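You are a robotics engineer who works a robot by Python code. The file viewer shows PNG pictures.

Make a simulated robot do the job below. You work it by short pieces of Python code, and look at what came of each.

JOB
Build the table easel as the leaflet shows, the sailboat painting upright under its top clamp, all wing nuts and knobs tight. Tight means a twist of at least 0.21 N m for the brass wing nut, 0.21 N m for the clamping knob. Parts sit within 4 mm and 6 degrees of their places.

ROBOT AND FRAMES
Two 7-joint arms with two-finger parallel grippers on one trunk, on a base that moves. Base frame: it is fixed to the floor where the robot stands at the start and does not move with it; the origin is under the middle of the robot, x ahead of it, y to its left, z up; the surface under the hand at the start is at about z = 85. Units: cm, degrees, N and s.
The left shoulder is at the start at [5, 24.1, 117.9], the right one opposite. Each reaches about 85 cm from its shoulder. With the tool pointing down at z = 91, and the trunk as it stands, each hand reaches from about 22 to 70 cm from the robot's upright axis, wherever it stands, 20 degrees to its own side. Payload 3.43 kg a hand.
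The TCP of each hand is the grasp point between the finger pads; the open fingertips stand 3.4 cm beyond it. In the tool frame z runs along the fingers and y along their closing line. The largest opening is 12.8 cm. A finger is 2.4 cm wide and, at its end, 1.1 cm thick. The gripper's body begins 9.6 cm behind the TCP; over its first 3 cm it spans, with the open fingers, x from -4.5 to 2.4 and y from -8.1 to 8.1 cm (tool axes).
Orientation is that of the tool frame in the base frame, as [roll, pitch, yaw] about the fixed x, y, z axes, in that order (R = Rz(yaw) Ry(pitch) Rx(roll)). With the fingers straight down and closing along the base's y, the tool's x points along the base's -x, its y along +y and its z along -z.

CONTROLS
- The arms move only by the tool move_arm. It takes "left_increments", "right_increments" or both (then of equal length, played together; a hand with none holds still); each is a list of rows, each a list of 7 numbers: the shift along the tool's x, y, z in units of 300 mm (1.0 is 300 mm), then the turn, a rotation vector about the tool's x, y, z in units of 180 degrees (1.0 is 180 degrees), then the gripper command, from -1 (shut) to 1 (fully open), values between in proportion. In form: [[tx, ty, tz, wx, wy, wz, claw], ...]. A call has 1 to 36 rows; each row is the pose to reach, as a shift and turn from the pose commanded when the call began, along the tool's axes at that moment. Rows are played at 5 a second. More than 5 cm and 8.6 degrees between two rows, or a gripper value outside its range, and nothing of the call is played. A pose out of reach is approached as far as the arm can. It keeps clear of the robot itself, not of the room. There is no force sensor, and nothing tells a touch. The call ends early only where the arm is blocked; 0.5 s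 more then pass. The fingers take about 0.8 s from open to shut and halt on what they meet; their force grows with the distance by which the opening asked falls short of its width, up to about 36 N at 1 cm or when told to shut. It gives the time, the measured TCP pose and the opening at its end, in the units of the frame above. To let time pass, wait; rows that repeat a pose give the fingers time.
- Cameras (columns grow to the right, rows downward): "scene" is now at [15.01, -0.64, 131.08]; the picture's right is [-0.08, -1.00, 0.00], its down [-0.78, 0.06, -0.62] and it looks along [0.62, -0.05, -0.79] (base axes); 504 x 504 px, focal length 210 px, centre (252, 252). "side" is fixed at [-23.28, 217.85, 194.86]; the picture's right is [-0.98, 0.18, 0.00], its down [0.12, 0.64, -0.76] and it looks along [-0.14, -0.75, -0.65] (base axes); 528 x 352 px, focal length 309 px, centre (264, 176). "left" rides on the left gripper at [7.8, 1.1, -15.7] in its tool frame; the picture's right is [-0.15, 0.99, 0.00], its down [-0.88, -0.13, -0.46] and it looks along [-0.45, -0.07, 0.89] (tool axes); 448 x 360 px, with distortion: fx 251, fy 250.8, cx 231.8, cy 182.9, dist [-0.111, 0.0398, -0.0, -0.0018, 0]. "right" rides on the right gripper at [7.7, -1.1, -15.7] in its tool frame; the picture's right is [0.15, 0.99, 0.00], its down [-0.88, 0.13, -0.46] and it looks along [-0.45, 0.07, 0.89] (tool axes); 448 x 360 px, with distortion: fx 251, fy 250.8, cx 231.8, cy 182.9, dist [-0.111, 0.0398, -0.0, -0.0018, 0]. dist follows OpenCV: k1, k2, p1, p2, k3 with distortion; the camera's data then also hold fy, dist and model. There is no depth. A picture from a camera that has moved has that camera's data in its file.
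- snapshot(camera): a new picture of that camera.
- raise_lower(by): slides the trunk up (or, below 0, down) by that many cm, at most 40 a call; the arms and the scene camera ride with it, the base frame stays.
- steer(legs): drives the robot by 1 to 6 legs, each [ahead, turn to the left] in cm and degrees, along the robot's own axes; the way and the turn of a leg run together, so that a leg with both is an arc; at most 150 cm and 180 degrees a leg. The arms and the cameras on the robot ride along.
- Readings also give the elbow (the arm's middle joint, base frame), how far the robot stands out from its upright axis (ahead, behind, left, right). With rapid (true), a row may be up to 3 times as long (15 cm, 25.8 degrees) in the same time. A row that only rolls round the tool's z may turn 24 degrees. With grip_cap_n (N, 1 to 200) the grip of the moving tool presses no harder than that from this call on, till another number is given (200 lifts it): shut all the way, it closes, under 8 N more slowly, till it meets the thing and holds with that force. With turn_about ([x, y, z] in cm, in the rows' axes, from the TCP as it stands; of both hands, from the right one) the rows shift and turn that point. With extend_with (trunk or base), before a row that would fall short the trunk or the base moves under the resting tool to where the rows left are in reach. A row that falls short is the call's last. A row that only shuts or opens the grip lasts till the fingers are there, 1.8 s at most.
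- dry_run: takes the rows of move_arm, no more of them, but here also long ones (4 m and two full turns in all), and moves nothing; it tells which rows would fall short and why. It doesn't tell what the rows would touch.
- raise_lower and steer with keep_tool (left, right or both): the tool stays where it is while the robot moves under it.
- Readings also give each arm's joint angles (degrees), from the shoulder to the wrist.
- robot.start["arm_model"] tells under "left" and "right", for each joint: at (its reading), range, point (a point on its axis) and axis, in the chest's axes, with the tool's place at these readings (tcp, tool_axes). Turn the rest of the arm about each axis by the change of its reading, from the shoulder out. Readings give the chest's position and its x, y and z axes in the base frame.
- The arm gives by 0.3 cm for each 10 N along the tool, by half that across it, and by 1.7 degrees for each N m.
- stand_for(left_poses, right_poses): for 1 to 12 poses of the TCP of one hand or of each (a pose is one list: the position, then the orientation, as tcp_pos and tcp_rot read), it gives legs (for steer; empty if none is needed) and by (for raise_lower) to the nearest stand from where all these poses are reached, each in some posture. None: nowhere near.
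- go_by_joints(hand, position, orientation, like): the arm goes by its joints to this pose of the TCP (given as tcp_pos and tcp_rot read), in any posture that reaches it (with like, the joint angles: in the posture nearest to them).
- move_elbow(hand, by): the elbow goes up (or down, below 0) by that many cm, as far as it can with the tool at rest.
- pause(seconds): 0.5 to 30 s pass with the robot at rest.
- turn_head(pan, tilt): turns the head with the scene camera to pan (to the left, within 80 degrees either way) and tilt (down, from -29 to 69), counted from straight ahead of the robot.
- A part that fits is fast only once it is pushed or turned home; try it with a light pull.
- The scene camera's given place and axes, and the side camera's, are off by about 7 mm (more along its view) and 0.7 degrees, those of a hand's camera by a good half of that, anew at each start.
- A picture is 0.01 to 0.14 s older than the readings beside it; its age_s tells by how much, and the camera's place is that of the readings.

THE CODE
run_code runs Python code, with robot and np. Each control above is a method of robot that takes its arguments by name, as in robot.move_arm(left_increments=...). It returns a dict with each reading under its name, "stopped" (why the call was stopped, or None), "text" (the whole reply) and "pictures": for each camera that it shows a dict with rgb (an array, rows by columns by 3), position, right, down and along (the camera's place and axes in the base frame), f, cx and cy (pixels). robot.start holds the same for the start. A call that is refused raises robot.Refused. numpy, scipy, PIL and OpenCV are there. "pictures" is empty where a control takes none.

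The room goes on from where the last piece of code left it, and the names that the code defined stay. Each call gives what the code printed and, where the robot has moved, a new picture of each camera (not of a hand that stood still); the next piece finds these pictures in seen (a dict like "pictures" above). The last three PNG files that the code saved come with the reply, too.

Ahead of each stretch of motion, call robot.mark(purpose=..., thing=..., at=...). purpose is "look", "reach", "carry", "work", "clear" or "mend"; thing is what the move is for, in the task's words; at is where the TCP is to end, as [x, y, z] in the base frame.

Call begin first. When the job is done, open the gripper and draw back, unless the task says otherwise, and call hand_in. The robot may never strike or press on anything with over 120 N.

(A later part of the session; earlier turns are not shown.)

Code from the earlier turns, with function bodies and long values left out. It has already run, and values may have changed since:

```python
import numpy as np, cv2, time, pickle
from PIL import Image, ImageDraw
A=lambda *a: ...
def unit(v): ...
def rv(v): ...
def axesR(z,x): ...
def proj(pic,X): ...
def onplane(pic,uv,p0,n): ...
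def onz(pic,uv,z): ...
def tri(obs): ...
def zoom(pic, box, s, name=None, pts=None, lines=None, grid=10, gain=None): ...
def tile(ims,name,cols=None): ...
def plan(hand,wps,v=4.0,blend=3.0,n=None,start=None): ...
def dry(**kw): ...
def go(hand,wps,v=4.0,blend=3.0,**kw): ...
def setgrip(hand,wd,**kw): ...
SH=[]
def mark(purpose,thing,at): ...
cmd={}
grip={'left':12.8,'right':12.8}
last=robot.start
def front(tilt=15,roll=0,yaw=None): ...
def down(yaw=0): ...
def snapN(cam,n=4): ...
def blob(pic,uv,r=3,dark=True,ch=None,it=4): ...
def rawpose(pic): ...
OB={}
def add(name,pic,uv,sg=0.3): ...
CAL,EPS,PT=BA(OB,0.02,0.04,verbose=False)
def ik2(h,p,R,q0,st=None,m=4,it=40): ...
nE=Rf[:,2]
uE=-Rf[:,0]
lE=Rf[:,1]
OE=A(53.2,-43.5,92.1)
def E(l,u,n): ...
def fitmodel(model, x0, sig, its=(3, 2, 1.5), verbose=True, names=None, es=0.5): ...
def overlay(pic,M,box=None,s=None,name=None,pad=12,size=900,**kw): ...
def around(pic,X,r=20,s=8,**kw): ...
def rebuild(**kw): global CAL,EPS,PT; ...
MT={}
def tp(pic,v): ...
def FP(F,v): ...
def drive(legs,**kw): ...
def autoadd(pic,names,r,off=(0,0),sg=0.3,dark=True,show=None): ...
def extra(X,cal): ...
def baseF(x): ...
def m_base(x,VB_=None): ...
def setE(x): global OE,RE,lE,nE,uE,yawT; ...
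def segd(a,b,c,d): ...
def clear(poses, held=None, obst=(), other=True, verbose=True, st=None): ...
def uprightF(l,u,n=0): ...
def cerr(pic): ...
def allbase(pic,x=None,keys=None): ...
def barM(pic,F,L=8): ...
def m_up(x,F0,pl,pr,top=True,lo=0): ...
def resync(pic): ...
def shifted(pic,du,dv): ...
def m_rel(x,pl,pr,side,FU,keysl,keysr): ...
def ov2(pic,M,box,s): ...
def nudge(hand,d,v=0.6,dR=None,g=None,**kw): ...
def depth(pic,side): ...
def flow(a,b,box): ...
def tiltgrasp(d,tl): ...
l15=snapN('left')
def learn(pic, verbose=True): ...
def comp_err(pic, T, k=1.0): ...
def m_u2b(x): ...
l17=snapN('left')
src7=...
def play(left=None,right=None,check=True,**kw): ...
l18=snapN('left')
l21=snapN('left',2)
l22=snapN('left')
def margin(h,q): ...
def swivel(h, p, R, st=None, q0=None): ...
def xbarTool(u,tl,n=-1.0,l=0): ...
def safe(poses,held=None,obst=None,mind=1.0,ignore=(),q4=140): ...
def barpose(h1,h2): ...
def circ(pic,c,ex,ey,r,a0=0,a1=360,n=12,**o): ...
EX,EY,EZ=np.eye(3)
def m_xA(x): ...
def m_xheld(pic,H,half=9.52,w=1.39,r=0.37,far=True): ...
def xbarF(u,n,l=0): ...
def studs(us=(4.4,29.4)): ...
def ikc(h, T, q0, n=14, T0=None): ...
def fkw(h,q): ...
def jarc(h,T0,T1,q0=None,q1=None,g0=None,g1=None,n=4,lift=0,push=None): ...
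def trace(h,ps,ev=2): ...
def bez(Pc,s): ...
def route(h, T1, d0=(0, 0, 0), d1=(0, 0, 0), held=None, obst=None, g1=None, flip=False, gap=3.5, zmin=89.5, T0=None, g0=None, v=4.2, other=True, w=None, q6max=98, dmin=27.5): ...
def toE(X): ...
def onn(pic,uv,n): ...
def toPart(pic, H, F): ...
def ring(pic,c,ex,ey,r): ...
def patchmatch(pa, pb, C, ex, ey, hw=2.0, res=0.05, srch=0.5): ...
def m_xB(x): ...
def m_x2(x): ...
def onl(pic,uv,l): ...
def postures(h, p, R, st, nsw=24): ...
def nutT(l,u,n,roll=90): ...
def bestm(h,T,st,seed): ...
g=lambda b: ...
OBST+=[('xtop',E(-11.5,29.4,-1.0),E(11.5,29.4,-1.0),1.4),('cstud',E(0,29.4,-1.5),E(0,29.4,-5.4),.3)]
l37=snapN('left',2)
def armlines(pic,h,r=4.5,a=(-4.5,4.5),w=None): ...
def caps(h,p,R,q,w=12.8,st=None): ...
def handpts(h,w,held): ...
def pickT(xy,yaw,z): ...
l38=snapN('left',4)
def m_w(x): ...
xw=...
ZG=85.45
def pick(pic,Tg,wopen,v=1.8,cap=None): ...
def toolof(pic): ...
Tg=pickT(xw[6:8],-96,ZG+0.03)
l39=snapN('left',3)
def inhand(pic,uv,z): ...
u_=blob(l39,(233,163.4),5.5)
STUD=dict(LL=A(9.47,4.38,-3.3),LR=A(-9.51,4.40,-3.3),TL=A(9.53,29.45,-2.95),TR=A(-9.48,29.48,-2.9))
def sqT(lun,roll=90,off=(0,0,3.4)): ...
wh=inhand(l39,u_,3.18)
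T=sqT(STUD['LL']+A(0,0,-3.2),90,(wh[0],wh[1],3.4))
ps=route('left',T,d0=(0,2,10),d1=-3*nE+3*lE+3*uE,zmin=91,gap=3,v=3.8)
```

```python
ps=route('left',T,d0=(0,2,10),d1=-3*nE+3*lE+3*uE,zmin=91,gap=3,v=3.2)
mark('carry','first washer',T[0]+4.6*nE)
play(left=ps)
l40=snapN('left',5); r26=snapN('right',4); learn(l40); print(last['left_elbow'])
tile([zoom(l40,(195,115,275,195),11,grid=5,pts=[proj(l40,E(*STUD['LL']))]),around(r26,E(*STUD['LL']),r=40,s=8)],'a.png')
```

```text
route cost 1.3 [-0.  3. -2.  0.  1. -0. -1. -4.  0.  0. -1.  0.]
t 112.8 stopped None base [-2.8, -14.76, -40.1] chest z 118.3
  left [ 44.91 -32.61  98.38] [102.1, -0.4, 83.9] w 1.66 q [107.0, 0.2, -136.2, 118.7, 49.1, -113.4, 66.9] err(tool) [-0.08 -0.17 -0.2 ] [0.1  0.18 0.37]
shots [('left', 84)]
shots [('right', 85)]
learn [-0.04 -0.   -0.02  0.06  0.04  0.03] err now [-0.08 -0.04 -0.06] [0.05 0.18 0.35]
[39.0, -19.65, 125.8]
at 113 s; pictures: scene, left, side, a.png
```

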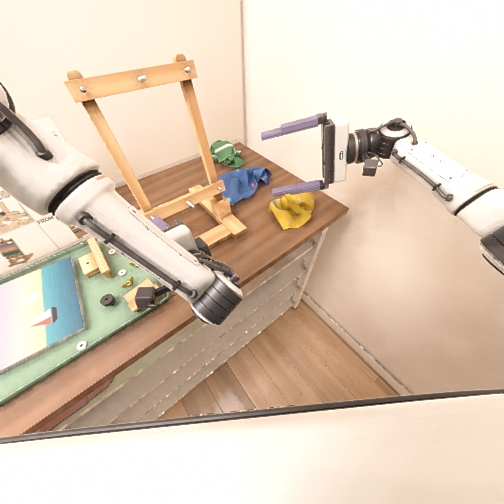

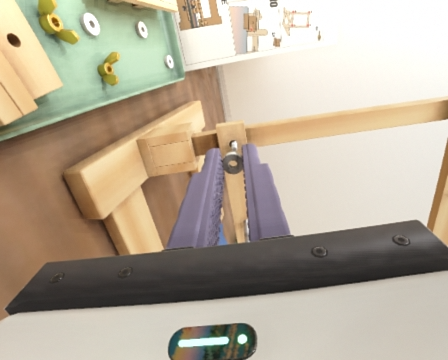

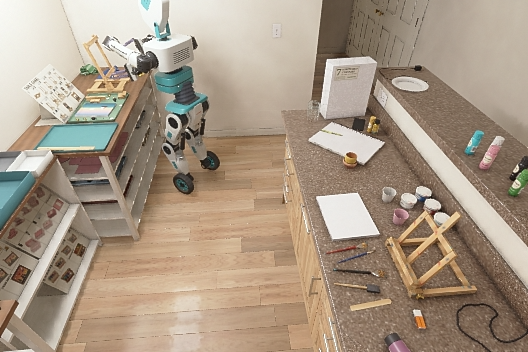

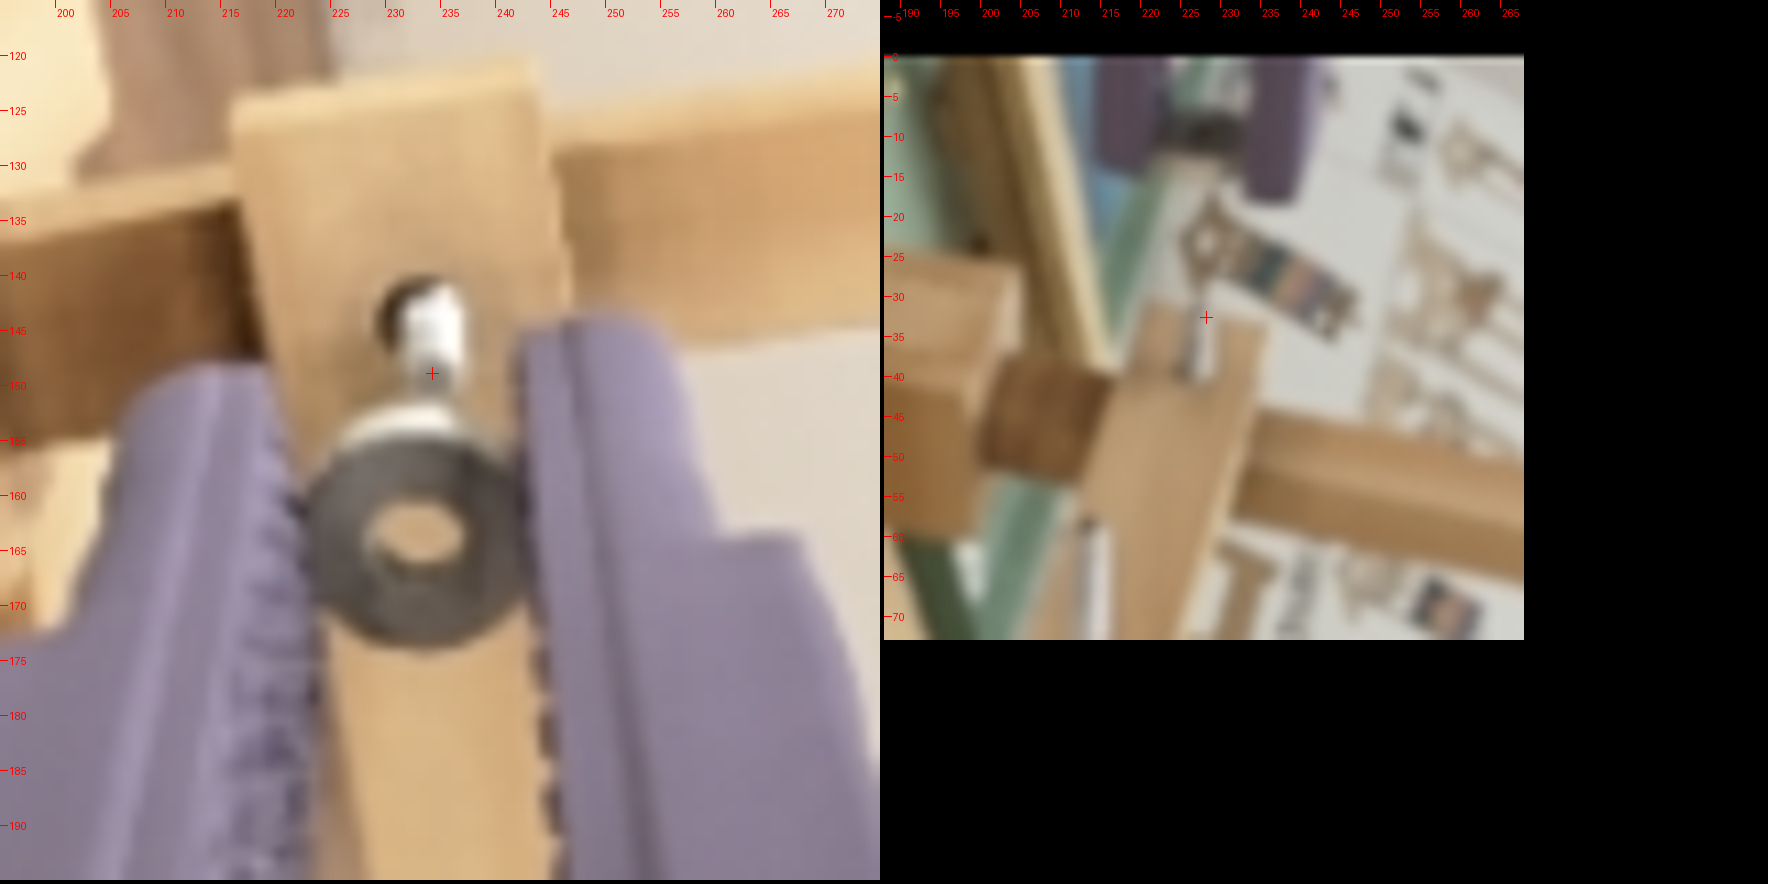

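```python
def offset(pic,uvs,ns,uvw,zw):
    # (l,u,n) from the held part's hole to the stud's tip
    S_=onn(pic,uvs,ns); w=inhand(pic,uvw,zw); W_=toE(FP(toolof(pic),w)); return S_-W_,S_,w
def dE(v): return v[0]*lE+v[1]*uE+v[2]*nE
uw=blob(l40,(232.8,163.3),5.5,dark=False); print(uw)
dd,S_,w_=offset(l40,(234.2,149.6),-3.3,uw,3.18); print(dd,S_,w_)
nudge('left',dE(dd-A(0,0,0.55)),v=1.0)
l41=snapN('left',5); r27=snapN('right',4); print(cerr(l41))
tile([zoom(l41,(215,145,255,185),16,grid=5,pts=[proj(l41,tp(l41,(w_[0],w_[1],3.73)))]),around(r27,E(*STUD['LL']),r=25,s=12,pts=[])],'a.png')
```

```text
[232.87 163.36]
[-0.05  0.09  3.51] [ 9.41  4.36 -3.3 ] [-0.19 -0.06  3.18]
t 114.2 stopped None base [-2.8, -14.76, -40.1] chest z 118.3
  left [ 48.09 -32.91  97.75] [102.1, -0.4, 83.9] w 1.66 q [107.4, 2.9, -139.2, 116.1, 45.4, -108.8, 64.7] err(tool) [ 0.02 -0.18  0.13] [0.06 0.14 0.32]
shots [('left', 86)]
shots [('right', 87)]
(array([ 0.02, -0.01, -0.08]), array([0.04, 0.19, 0.35]))
at 114 s; pictures: scene, left, side, a.png
```

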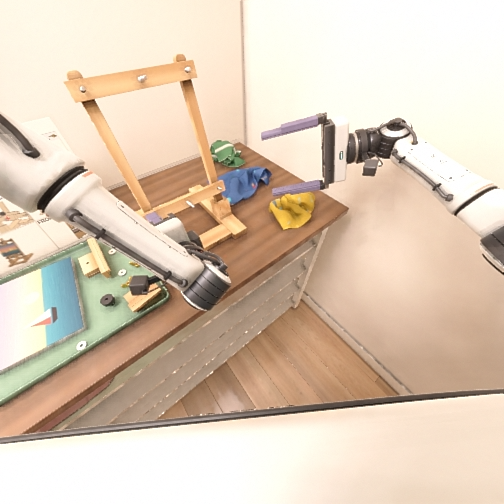

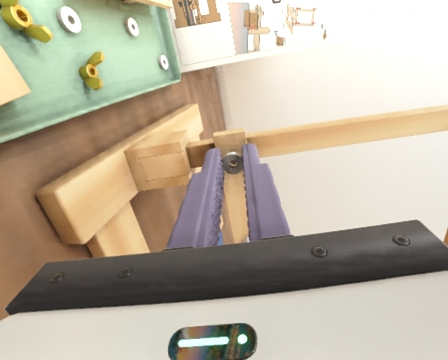

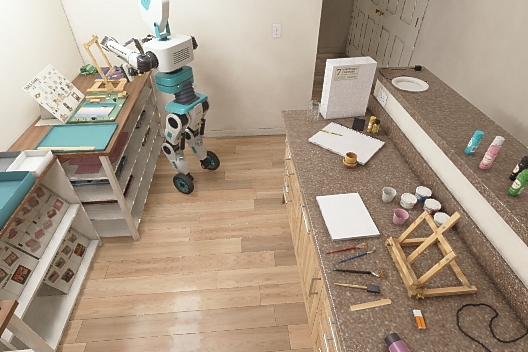

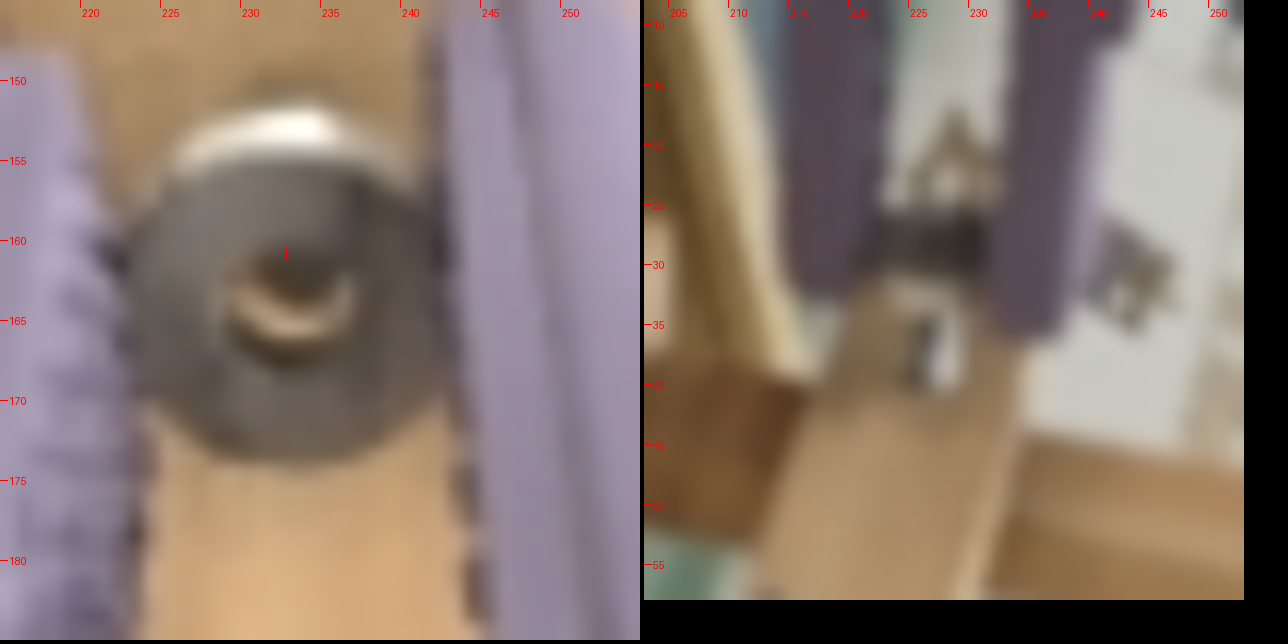

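```python
p,R=cmd['left']; c=dE(A(-0.03,0.035,0))
mark('work','first washer',p+1.8*nE)
play(left=[(p+c+u*nE,R,0) for u in (0.1,0.3,0.55,0.85,1.2,1.5,1.7,1.8)])
l42=snapN('left',4); r28=snapN('right',4); e=cerr(l42); print(toE(OE+e[0]),e[1])
tile([zoom(l42,(215,145,255,185),16,grid=5),around(r28,E(*STUD['LL']),r=25,s=12,pts=[])],'a.png')
```

```text
t 116.0 stopped None base [-2.8, -14.76, -40.1] chest z 118.3
  left [ 49.4  -33.07  97.53] [102.0, -0.1, 83.8] w 1.66 q [107.5, 4.2, -140.6, 114.8, 43.5, -106.6, 63.8] err(tool) [ 0.04 -0.16 -0.33] [-0.04 -0.02  0.05]
shots [('left', 88)]
shots [('right', 89)]
[ 0.15 -0.   -0.25] [-0.06 -0.02  0.08]
at 116 s; pictures: scene, left, side, a.png
```

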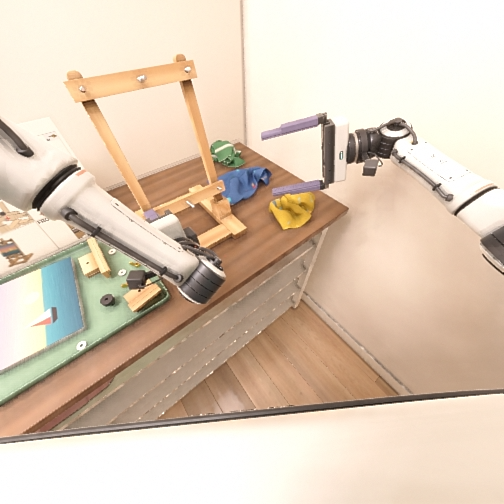

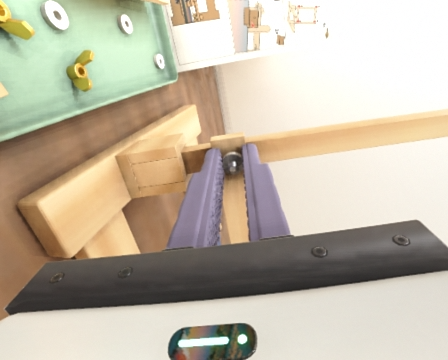

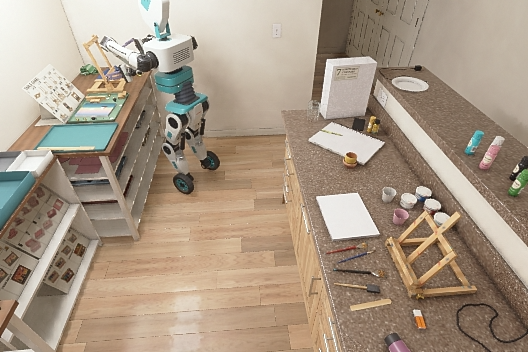

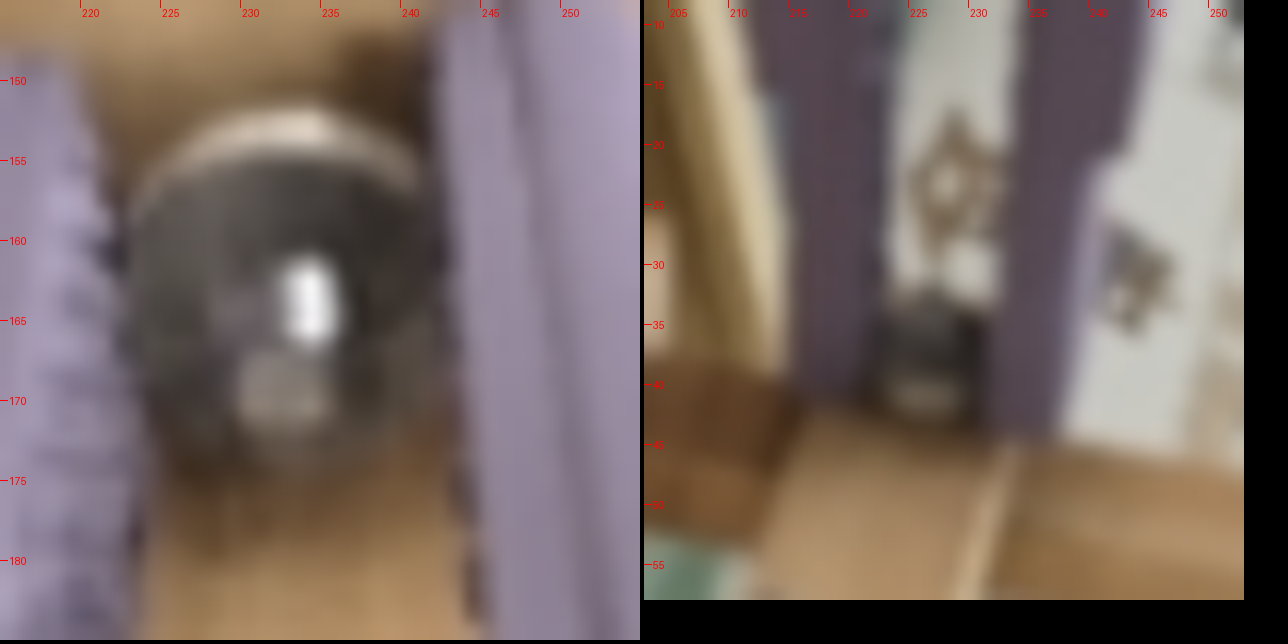

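```python
import inspect
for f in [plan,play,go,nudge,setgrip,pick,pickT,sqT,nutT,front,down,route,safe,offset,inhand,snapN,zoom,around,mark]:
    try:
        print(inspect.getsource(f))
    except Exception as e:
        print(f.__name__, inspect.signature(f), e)
print(cmd, grip)
print({k:v for k,v in last.items() if k not in('pictures','text')})
```

```text
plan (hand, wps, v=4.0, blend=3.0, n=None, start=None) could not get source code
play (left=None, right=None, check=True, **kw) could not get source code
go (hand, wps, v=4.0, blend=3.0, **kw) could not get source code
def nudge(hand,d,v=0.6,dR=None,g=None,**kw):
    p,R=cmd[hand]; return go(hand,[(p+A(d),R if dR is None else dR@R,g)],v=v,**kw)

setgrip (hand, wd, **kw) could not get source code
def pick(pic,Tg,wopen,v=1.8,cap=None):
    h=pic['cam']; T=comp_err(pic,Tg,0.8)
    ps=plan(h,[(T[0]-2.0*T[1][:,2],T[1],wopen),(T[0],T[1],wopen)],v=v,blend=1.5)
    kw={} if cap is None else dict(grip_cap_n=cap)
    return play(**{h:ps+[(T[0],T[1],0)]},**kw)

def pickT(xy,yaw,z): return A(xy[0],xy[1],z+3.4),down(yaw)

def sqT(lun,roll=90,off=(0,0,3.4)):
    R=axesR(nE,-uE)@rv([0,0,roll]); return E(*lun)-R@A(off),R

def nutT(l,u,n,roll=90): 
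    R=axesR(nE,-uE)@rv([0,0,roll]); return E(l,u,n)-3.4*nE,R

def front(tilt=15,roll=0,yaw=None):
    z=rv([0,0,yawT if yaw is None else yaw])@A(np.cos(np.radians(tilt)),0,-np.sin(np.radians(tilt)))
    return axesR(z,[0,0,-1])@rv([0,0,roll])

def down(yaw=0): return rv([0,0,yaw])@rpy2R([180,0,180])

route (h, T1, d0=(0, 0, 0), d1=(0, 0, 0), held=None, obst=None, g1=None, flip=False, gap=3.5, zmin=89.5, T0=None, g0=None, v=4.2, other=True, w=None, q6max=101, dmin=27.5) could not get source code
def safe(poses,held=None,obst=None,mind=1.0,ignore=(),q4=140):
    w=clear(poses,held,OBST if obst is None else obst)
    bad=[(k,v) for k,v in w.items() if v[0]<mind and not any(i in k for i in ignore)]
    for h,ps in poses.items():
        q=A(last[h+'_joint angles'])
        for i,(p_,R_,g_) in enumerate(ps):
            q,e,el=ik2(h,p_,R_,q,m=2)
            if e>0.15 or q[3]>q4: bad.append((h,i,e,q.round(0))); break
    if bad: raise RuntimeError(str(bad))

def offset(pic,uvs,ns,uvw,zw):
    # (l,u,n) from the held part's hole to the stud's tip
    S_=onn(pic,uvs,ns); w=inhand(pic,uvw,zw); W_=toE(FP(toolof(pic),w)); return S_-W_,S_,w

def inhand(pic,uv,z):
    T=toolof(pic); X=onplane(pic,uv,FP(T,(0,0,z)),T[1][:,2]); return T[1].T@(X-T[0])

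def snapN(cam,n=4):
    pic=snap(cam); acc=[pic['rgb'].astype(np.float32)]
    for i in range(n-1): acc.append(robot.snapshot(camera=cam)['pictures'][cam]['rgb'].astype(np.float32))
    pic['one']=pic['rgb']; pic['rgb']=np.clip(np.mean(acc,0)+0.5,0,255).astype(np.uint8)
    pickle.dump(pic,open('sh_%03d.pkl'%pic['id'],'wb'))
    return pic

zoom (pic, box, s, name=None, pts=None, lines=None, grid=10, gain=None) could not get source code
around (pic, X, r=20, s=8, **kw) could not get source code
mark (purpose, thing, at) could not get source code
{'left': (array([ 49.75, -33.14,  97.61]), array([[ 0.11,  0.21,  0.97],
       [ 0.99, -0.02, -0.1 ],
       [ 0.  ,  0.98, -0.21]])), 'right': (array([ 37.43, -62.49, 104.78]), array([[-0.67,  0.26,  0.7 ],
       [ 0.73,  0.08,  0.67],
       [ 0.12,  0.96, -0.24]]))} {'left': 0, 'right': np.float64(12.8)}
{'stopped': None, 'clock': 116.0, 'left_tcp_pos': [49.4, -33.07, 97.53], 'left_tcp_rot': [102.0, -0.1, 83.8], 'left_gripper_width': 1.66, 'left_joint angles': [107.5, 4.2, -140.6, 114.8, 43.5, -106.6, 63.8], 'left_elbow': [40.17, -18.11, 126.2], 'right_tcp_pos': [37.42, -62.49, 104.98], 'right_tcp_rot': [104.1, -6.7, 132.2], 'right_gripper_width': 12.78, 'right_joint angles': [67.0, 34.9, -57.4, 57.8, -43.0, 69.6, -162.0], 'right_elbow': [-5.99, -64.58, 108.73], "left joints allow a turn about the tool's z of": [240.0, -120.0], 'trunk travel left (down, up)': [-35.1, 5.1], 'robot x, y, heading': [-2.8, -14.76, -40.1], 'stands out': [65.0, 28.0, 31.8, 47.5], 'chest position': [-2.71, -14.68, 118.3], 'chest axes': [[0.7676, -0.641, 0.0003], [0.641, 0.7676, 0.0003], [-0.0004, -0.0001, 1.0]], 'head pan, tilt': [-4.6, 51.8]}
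at 116 s; pictures: none, as the robot has not moved
```

```python
import os
print(os.getcwd(), sorted(os.listdir('.'))[-30:])
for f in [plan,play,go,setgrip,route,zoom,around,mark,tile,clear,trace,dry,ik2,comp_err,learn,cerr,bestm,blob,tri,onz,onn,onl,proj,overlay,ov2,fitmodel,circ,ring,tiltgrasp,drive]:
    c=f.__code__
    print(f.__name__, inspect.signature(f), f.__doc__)
SH['l43']=snapN('left',4); SH['r29']=snapN('right',4)
print(SH['l43'].keys())
tile([zoom(SH['l43'],(150,90,320,250),5),around(SH['r29'],E(*STUD['LL']),30,12)],'a.png',2)
print(OBST)
```

```text
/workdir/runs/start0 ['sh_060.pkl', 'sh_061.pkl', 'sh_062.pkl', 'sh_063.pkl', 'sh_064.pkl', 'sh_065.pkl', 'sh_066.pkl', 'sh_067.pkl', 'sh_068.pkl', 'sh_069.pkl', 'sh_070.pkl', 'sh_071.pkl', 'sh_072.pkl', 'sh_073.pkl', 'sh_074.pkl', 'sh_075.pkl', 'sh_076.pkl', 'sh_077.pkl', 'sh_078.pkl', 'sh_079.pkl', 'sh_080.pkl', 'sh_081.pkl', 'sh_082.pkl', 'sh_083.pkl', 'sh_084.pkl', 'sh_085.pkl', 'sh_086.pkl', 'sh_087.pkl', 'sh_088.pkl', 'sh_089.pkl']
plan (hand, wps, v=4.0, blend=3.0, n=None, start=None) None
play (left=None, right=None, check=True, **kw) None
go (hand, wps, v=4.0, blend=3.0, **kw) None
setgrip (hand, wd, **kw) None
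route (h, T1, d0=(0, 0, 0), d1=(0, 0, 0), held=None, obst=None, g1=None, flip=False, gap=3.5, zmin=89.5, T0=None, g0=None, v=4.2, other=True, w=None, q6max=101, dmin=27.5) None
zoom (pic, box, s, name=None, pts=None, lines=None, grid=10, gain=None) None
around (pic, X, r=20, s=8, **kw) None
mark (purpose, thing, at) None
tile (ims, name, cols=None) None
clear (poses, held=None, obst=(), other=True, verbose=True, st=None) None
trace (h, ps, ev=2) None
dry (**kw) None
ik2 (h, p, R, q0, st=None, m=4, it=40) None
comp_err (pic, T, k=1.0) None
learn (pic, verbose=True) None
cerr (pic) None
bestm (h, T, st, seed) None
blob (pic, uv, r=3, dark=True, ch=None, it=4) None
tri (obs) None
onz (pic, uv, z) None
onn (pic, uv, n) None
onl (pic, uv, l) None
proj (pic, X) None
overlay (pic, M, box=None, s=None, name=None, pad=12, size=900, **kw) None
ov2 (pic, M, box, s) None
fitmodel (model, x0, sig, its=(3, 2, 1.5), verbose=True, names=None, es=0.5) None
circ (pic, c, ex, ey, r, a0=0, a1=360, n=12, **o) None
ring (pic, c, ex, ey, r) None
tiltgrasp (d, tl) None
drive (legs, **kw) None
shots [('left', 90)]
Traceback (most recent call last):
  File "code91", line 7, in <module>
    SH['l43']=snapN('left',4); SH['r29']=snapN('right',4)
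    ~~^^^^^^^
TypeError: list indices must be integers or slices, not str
at 116 s; pictures: none, as the robot has not moved
```

```python
l43=snapN('left',4); r29=snapN('right',4)
print(l43.keys())
tile([zoom(l43,(150,90,320,250),5),around(r29,E(*STUD['LL']),30,12)],'a.png',2)
for o in OBST: print(o)
print(STUD, PT.keys())
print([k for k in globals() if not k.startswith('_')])
```

```text
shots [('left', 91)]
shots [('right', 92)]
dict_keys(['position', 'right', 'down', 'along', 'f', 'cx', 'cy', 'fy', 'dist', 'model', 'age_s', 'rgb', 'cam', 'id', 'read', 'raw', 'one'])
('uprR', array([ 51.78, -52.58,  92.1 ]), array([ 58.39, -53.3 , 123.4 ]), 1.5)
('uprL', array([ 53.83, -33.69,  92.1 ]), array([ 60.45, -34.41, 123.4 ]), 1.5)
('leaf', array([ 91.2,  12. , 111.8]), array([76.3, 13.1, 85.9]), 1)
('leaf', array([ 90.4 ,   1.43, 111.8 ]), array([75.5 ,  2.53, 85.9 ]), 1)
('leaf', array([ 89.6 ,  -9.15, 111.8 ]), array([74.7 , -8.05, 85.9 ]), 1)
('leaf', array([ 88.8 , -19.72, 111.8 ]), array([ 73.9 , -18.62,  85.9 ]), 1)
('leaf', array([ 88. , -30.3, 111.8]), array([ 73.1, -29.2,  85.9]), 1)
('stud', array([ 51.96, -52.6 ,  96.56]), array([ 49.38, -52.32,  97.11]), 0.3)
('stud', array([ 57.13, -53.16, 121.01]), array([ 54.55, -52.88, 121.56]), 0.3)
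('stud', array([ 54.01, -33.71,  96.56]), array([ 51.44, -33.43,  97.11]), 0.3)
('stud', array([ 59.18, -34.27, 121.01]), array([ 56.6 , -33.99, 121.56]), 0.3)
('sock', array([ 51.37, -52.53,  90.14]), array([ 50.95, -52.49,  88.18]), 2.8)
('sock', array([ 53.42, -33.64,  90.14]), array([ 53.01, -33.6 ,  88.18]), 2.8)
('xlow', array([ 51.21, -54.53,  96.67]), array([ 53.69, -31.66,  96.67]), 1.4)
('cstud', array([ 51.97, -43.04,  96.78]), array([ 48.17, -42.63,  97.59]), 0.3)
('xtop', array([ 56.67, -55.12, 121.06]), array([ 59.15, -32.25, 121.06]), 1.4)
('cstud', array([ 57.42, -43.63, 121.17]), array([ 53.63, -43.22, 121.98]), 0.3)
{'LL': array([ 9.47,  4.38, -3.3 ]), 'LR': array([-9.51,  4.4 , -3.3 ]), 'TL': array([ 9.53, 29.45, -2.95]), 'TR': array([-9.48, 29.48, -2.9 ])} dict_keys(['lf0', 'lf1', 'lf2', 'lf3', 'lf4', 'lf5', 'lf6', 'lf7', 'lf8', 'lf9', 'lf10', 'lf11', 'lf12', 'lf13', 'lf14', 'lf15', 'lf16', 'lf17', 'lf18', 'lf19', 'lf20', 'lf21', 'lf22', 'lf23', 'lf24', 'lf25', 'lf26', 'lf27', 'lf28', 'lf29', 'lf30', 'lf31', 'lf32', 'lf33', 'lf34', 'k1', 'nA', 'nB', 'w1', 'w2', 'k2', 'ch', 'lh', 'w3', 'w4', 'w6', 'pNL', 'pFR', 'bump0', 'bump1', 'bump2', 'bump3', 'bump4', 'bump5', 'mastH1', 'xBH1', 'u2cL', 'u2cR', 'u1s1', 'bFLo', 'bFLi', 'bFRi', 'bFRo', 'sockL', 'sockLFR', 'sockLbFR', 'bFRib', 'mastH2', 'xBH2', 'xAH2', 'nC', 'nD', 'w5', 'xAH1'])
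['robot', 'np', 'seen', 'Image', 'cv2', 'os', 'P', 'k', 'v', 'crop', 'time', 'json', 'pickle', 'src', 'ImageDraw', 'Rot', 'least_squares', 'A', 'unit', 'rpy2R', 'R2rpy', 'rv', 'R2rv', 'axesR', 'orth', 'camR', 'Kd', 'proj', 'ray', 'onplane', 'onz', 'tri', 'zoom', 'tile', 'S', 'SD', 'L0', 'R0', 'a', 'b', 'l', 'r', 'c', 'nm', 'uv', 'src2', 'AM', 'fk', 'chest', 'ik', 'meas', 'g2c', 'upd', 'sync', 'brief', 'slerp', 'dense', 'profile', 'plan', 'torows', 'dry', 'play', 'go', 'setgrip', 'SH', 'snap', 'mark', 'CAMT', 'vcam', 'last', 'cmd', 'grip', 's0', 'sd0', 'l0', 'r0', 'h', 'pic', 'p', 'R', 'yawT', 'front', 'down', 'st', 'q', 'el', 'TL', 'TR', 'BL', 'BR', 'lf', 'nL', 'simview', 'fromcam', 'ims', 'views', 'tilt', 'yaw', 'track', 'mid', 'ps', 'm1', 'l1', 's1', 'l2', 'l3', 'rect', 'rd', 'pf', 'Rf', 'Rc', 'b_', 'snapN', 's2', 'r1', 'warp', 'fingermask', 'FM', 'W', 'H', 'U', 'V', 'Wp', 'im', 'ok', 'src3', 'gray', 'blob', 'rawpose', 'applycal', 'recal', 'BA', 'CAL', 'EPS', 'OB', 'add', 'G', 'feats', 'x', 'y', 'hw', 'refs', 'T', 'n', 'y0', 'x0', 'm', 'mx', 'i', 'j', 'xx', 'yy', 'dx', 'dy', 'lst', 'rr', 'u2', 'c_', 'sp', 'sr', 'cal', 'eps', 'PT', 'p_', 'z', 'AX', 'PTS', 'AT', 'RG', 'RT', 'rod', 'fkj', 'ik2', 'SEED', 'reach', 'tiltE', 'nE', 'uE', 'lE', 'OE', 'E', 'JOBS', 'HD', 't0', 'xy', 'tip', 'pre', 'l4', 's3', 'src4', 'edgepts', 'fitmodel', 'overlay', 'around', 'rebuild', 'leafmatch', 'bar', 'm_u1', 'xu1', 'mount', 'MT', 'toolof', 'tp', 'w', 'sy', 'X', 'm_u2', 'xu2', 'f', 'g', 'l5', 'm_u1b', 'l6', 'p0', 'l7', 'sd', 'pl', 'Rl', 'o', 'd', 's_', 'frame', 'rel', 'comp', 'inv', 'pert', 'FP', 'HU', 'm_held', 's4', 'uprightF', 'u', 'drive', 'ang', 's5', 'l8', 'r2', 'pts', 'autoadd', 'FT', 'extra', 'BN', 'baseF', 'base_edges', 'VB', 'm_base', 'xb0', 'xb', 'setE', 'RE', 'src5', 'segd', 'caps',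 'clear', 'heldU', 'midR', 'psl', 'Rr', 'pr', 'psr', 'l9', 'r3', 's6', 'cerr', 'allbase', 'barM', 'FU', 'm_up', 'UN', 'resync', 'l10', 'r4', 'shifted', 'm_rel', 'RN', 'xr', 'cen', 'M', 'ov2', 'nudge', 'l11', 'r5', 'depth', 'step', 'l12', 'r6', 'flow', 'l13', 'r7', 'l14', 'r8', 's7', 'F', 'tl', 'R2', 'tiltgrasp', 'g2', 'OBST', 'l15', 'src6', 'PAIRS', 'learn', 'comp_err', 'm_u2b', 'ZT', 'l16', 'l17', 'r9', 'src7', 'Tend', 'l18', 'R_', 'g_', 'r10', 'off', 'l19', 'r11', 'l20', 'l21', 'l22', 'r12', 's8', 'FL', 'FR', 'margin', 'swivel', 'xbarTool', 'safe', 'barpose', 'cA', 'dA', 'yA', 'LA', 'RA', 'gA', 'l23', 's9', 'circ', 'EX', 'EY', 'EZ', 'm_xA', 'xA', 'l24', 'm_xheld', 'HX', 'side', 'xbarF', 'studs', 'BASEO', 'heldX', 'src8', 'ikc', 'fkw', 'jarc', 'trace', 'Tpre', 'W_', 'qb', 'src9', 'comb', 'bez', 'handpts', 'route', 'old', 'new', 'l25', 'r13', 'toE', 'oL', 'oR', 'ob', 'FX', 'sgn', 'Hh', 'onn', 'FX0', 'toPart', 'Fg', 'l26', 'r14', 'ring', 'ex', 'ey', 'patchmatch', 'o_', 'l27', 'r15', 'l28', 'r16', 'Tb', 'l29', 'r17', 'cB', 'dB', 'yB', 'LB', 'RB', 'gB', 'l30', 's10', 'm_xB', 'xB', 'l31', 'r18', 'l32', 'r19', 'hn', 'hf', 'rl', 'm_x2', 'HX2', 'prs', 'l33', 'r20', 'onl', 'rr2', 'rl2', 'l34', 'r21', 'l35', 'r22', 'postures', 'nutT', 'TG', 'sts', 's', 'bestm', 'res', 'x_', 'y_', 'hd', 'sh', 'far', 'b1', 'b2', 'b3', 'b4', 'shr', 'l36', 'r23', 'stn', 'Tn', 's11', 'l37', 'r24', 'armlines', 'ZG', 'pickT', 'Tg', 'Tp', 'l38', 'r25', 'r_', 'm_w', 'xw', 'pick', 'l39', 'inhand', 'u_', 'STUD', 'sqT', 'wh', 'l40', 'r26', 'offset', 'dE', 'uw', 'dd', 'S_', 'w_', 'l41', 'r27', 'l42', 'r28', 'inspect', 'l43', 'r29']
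at 116 s; pictures: a.png
```

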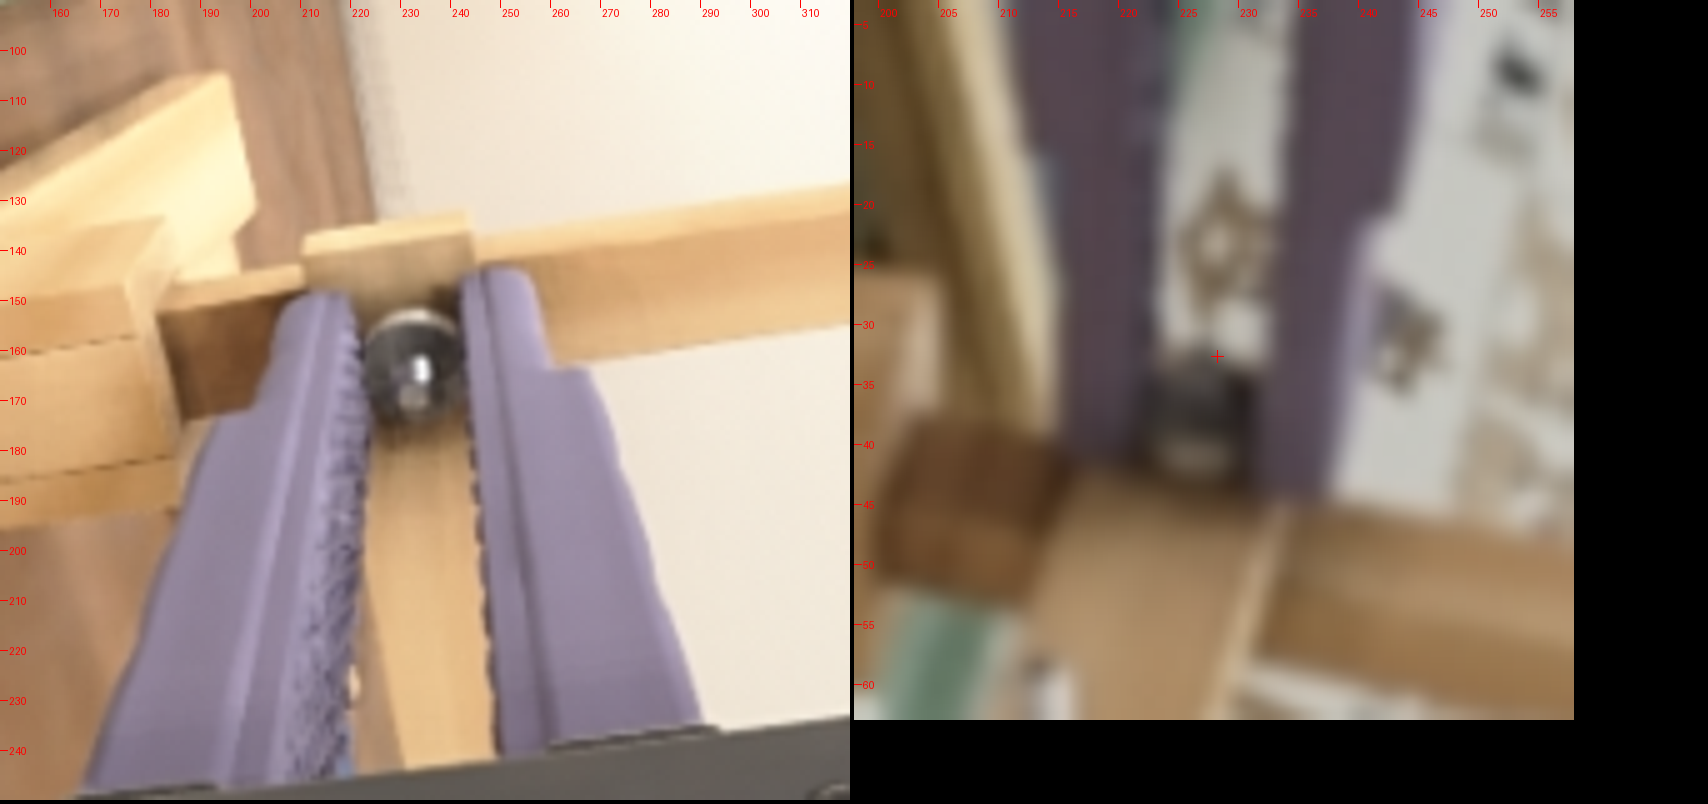

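```python
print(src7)
zoom(l38,(0,0,448,360),3,'a.png',grid=20)
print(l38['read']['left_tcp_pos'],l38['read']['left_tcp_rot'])
s12=snapN('scene',4)
zoom(s12,(0,0,504,504),2,'b.png',grid=20)
zoom(l37,(0,0,448,360),3,'c.png',grid=20)
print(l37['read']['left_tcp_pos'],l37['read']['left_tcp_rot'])
```

```text
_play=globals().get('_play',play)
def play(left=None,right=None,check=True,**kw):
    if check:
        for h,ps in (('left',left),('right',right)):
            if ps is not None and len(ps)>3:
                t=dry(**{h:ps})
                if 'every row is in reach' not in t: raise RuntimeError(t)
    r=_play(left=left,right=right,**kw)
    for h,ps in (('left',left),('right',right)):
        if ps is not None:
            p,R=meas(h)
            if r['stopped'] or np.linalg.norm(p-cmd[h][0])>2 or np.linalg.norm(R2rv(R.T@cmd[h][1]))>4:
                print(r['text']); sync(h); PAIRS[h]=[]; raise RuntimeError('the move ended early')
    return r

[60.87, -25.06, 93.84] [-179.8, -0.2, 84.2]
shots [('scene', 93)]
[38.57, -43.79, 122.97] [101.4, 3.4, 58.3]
at 116 s; pictures: a.png, b.png, c.png
```

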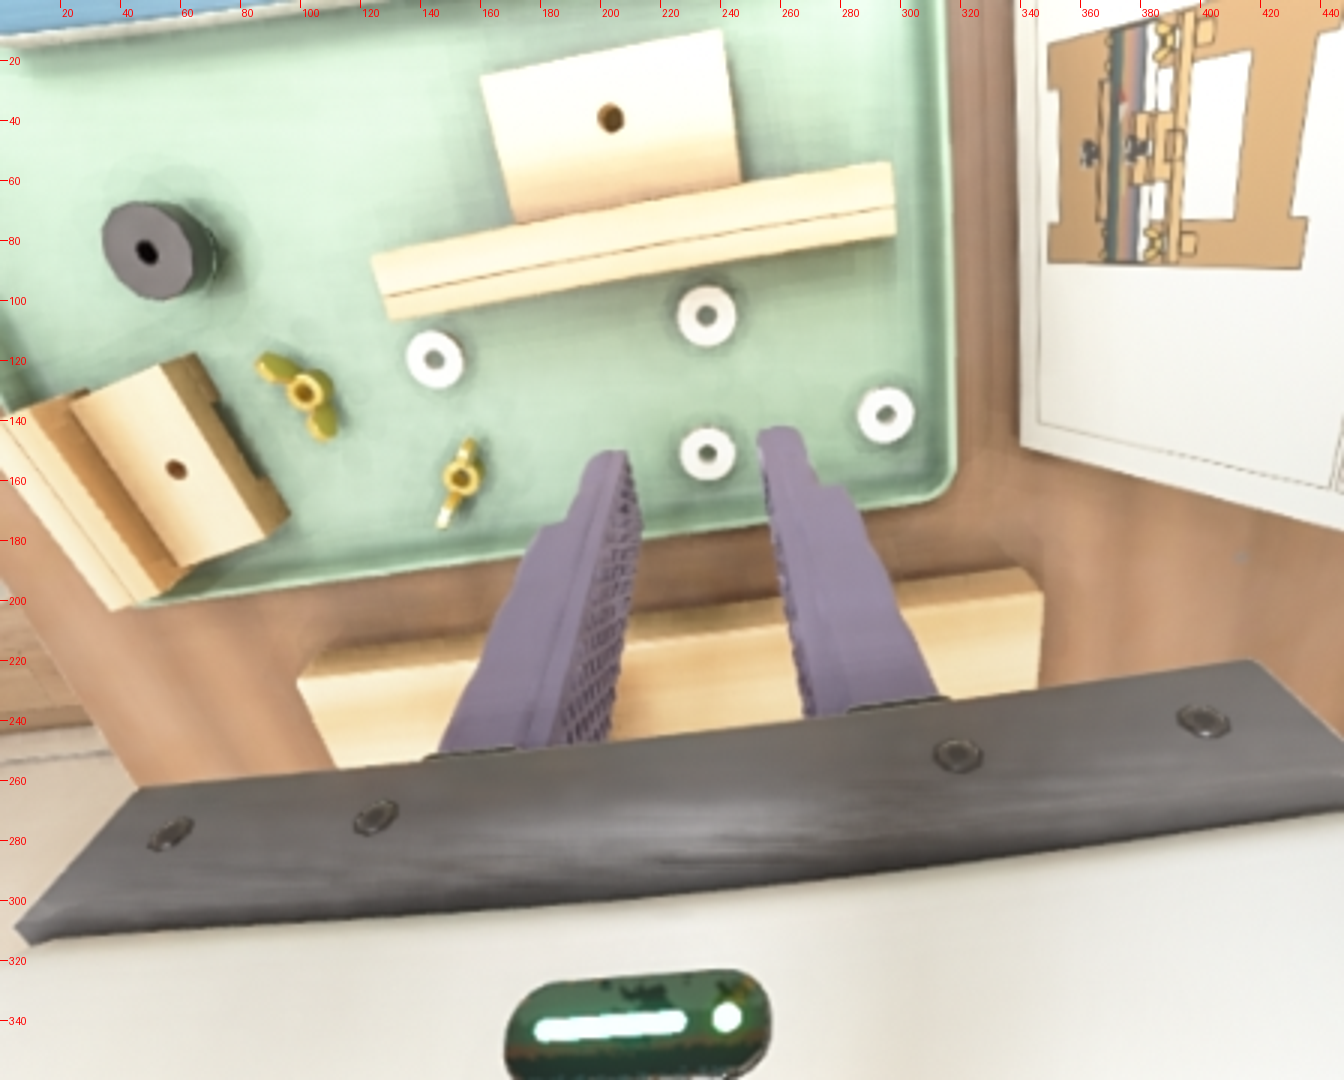

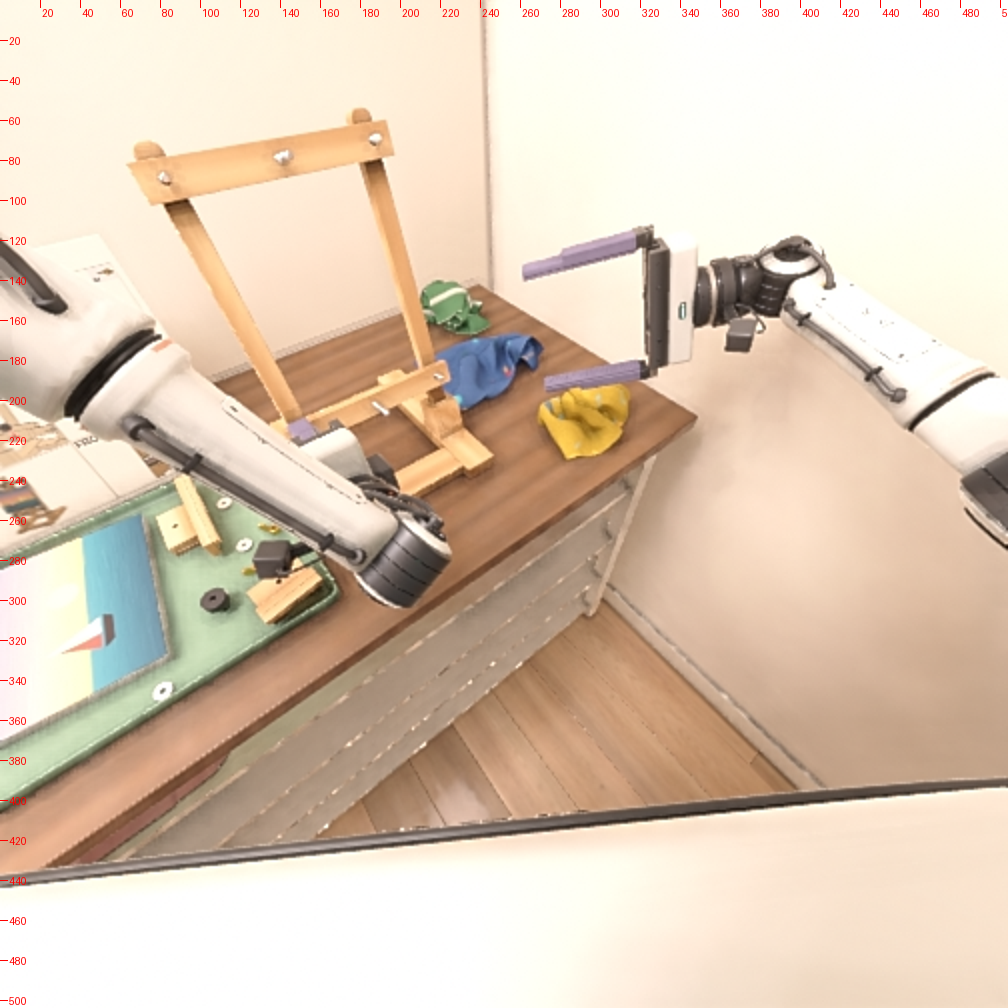

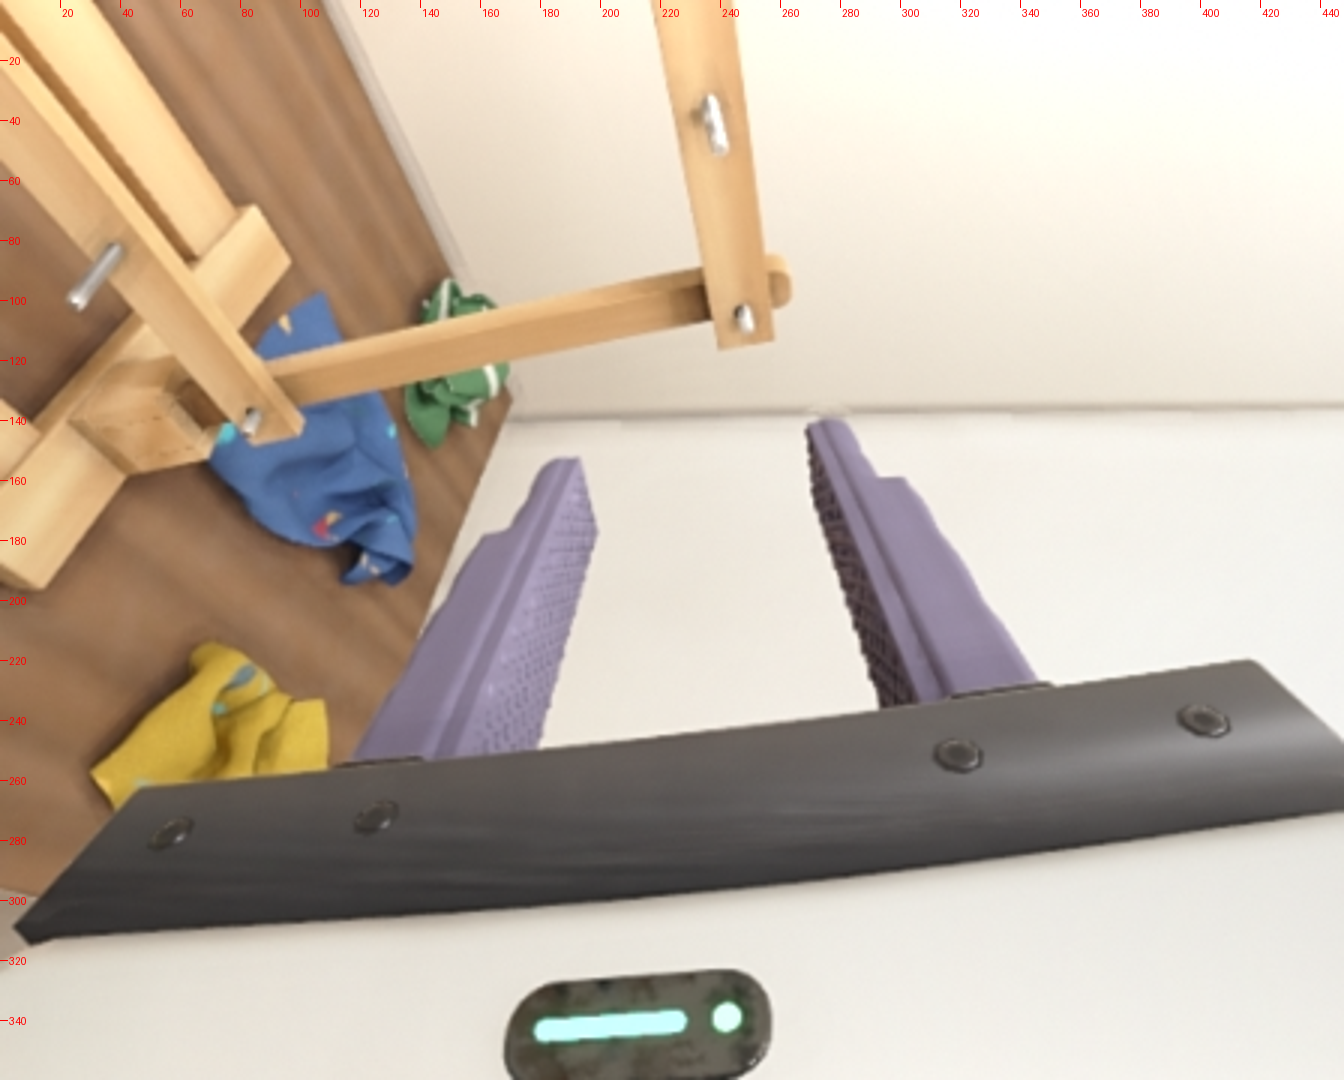

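```python
def topview(pic,box,z,s=40,name=None,marks=()):
    x0,y0,x1,y1=box; Hh=int((x1-x0)*s); Ww=int((y1-y0)*s)
    xx=x1-(np.arange(Hh)+.5)/s; yy=y1-(np.arange(Ww)+.5)/s
    X=np.stack(np.broadcast_arrays(xx[:,None],yy[None,:],z),-1).reshape(-1,3).astype(float)
    uv=proj(pic,X).reshape(Hh,Ww,2)-0.5
    im=Image.fromarray(cv2.remap(pic['rgb'],uv[...,0].astype(np.float32),uv[...,1].astype(np.float32),cv2.INTER_CUBIC)); d=ImageDraw.Draw(im)
    for x in range(int(np.ceil(x0)),int(x1)+1): d.line([(0,(x1-x)*s),(8,(x1-x)*s)],fill='red'); d.text((10,(x1-x)*s-5),str(x),fill='red')
    for y in range(int(np.ceil(y0)),int(y1)+1): d.line([((y1-y)*s,0),((y1-y)*s,8)],fill='red'); d.text(((y1-y)*s-8,10),str(y),fill='red')
    for M_ in marks: d.line([((y1-p[1])*s,(x1-p[0])*s) for p in M_],fill='blue')
    if name: im.save(name)
    return im
def fingerbox(xy,yaw,w):
    R=down(yaw); out=[]
    for s in(-1,1): out.append([A(xy[0],xy[1],0)+R@A(a,s*b,0) for a,b in((-1.2,w/2),(1.2,w/2),(1.2,w/2+1.1),(-1.2,w/2+1.1),(-1.2,w/2))])
    return out
mk=fingerbox(PT['w5'],-96,2.9)+fingerbox(PT['w6'],-96,2.6)+fingerbox(PT['w3'],-96,2.9)
tile([topview(l38,(40,-32,72,-10),85.6,30,marks=mk),topview(l39,(40,-32,72,-10),85.6,30,marks=mk)],'a.png',2)
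print(l38['position'],l39['position'])
for k in ['w1','w2','w3','w5','w6','nA','nB','nC','nD','k1','k2']: print(k,PT[k],[ (p['cam'][0],p['id']) for p in SH if p['cam']=='left' and np.linalg.norm(p['position']-PT[k])<36 and (p['along']@unit(PT[k]-p['position']))>0.8])
```

```text
[ 62.98 -17.72 109.8 ] [ 62.9  -18.38 104.78]
w1 [44.67 11.74 85.92] [('l', 17)]
w2 [41.65 -6.99 85.91] []
w3 [ 53.18 -20.63  85.93] [('l', 20), ('l', 81), ('l', 83)]
w5 [ 61.97 -21.56  85.92] [('l', 20), ('l', 46), ('l', 47), ('l', 81), ('l', 83), ('l', 84)]
w6 [ 66.9  -26.08  85.93] [('l', 20), ('l', 81), ('l', 83), ('l', 88), ('l', 90), ('l', 91)]
nA [61.56 10.97 86.32] [('l', 13), ('l', 15), ('l', 16), ('l', 17), ('l', 51)]
nB [66.78 10.51 86.32] [('l', 7), ('l', 8), ('l', 9), ('l', 10), ('l', 13), ('l', 15), ('l', 16), ('l', 51), ('l', 53)]
nC [ 48.7  -20.45  86.34] [('l', 81), ('l', 83)]
nD [ 52.61 -24.61  86.26] [('l', 20), ('l', 81), ('l', 83), ('l', 84), ('l', 86)]
k1 [56.13 11.81 87.76] [('l', 4), ('l', 13), ('l', 17), ('l', 37), ('l', 39), ('l', 41)]
k2 [ 46.88 -15.16  87.76] []
at 116 s; pictures: a.png
```

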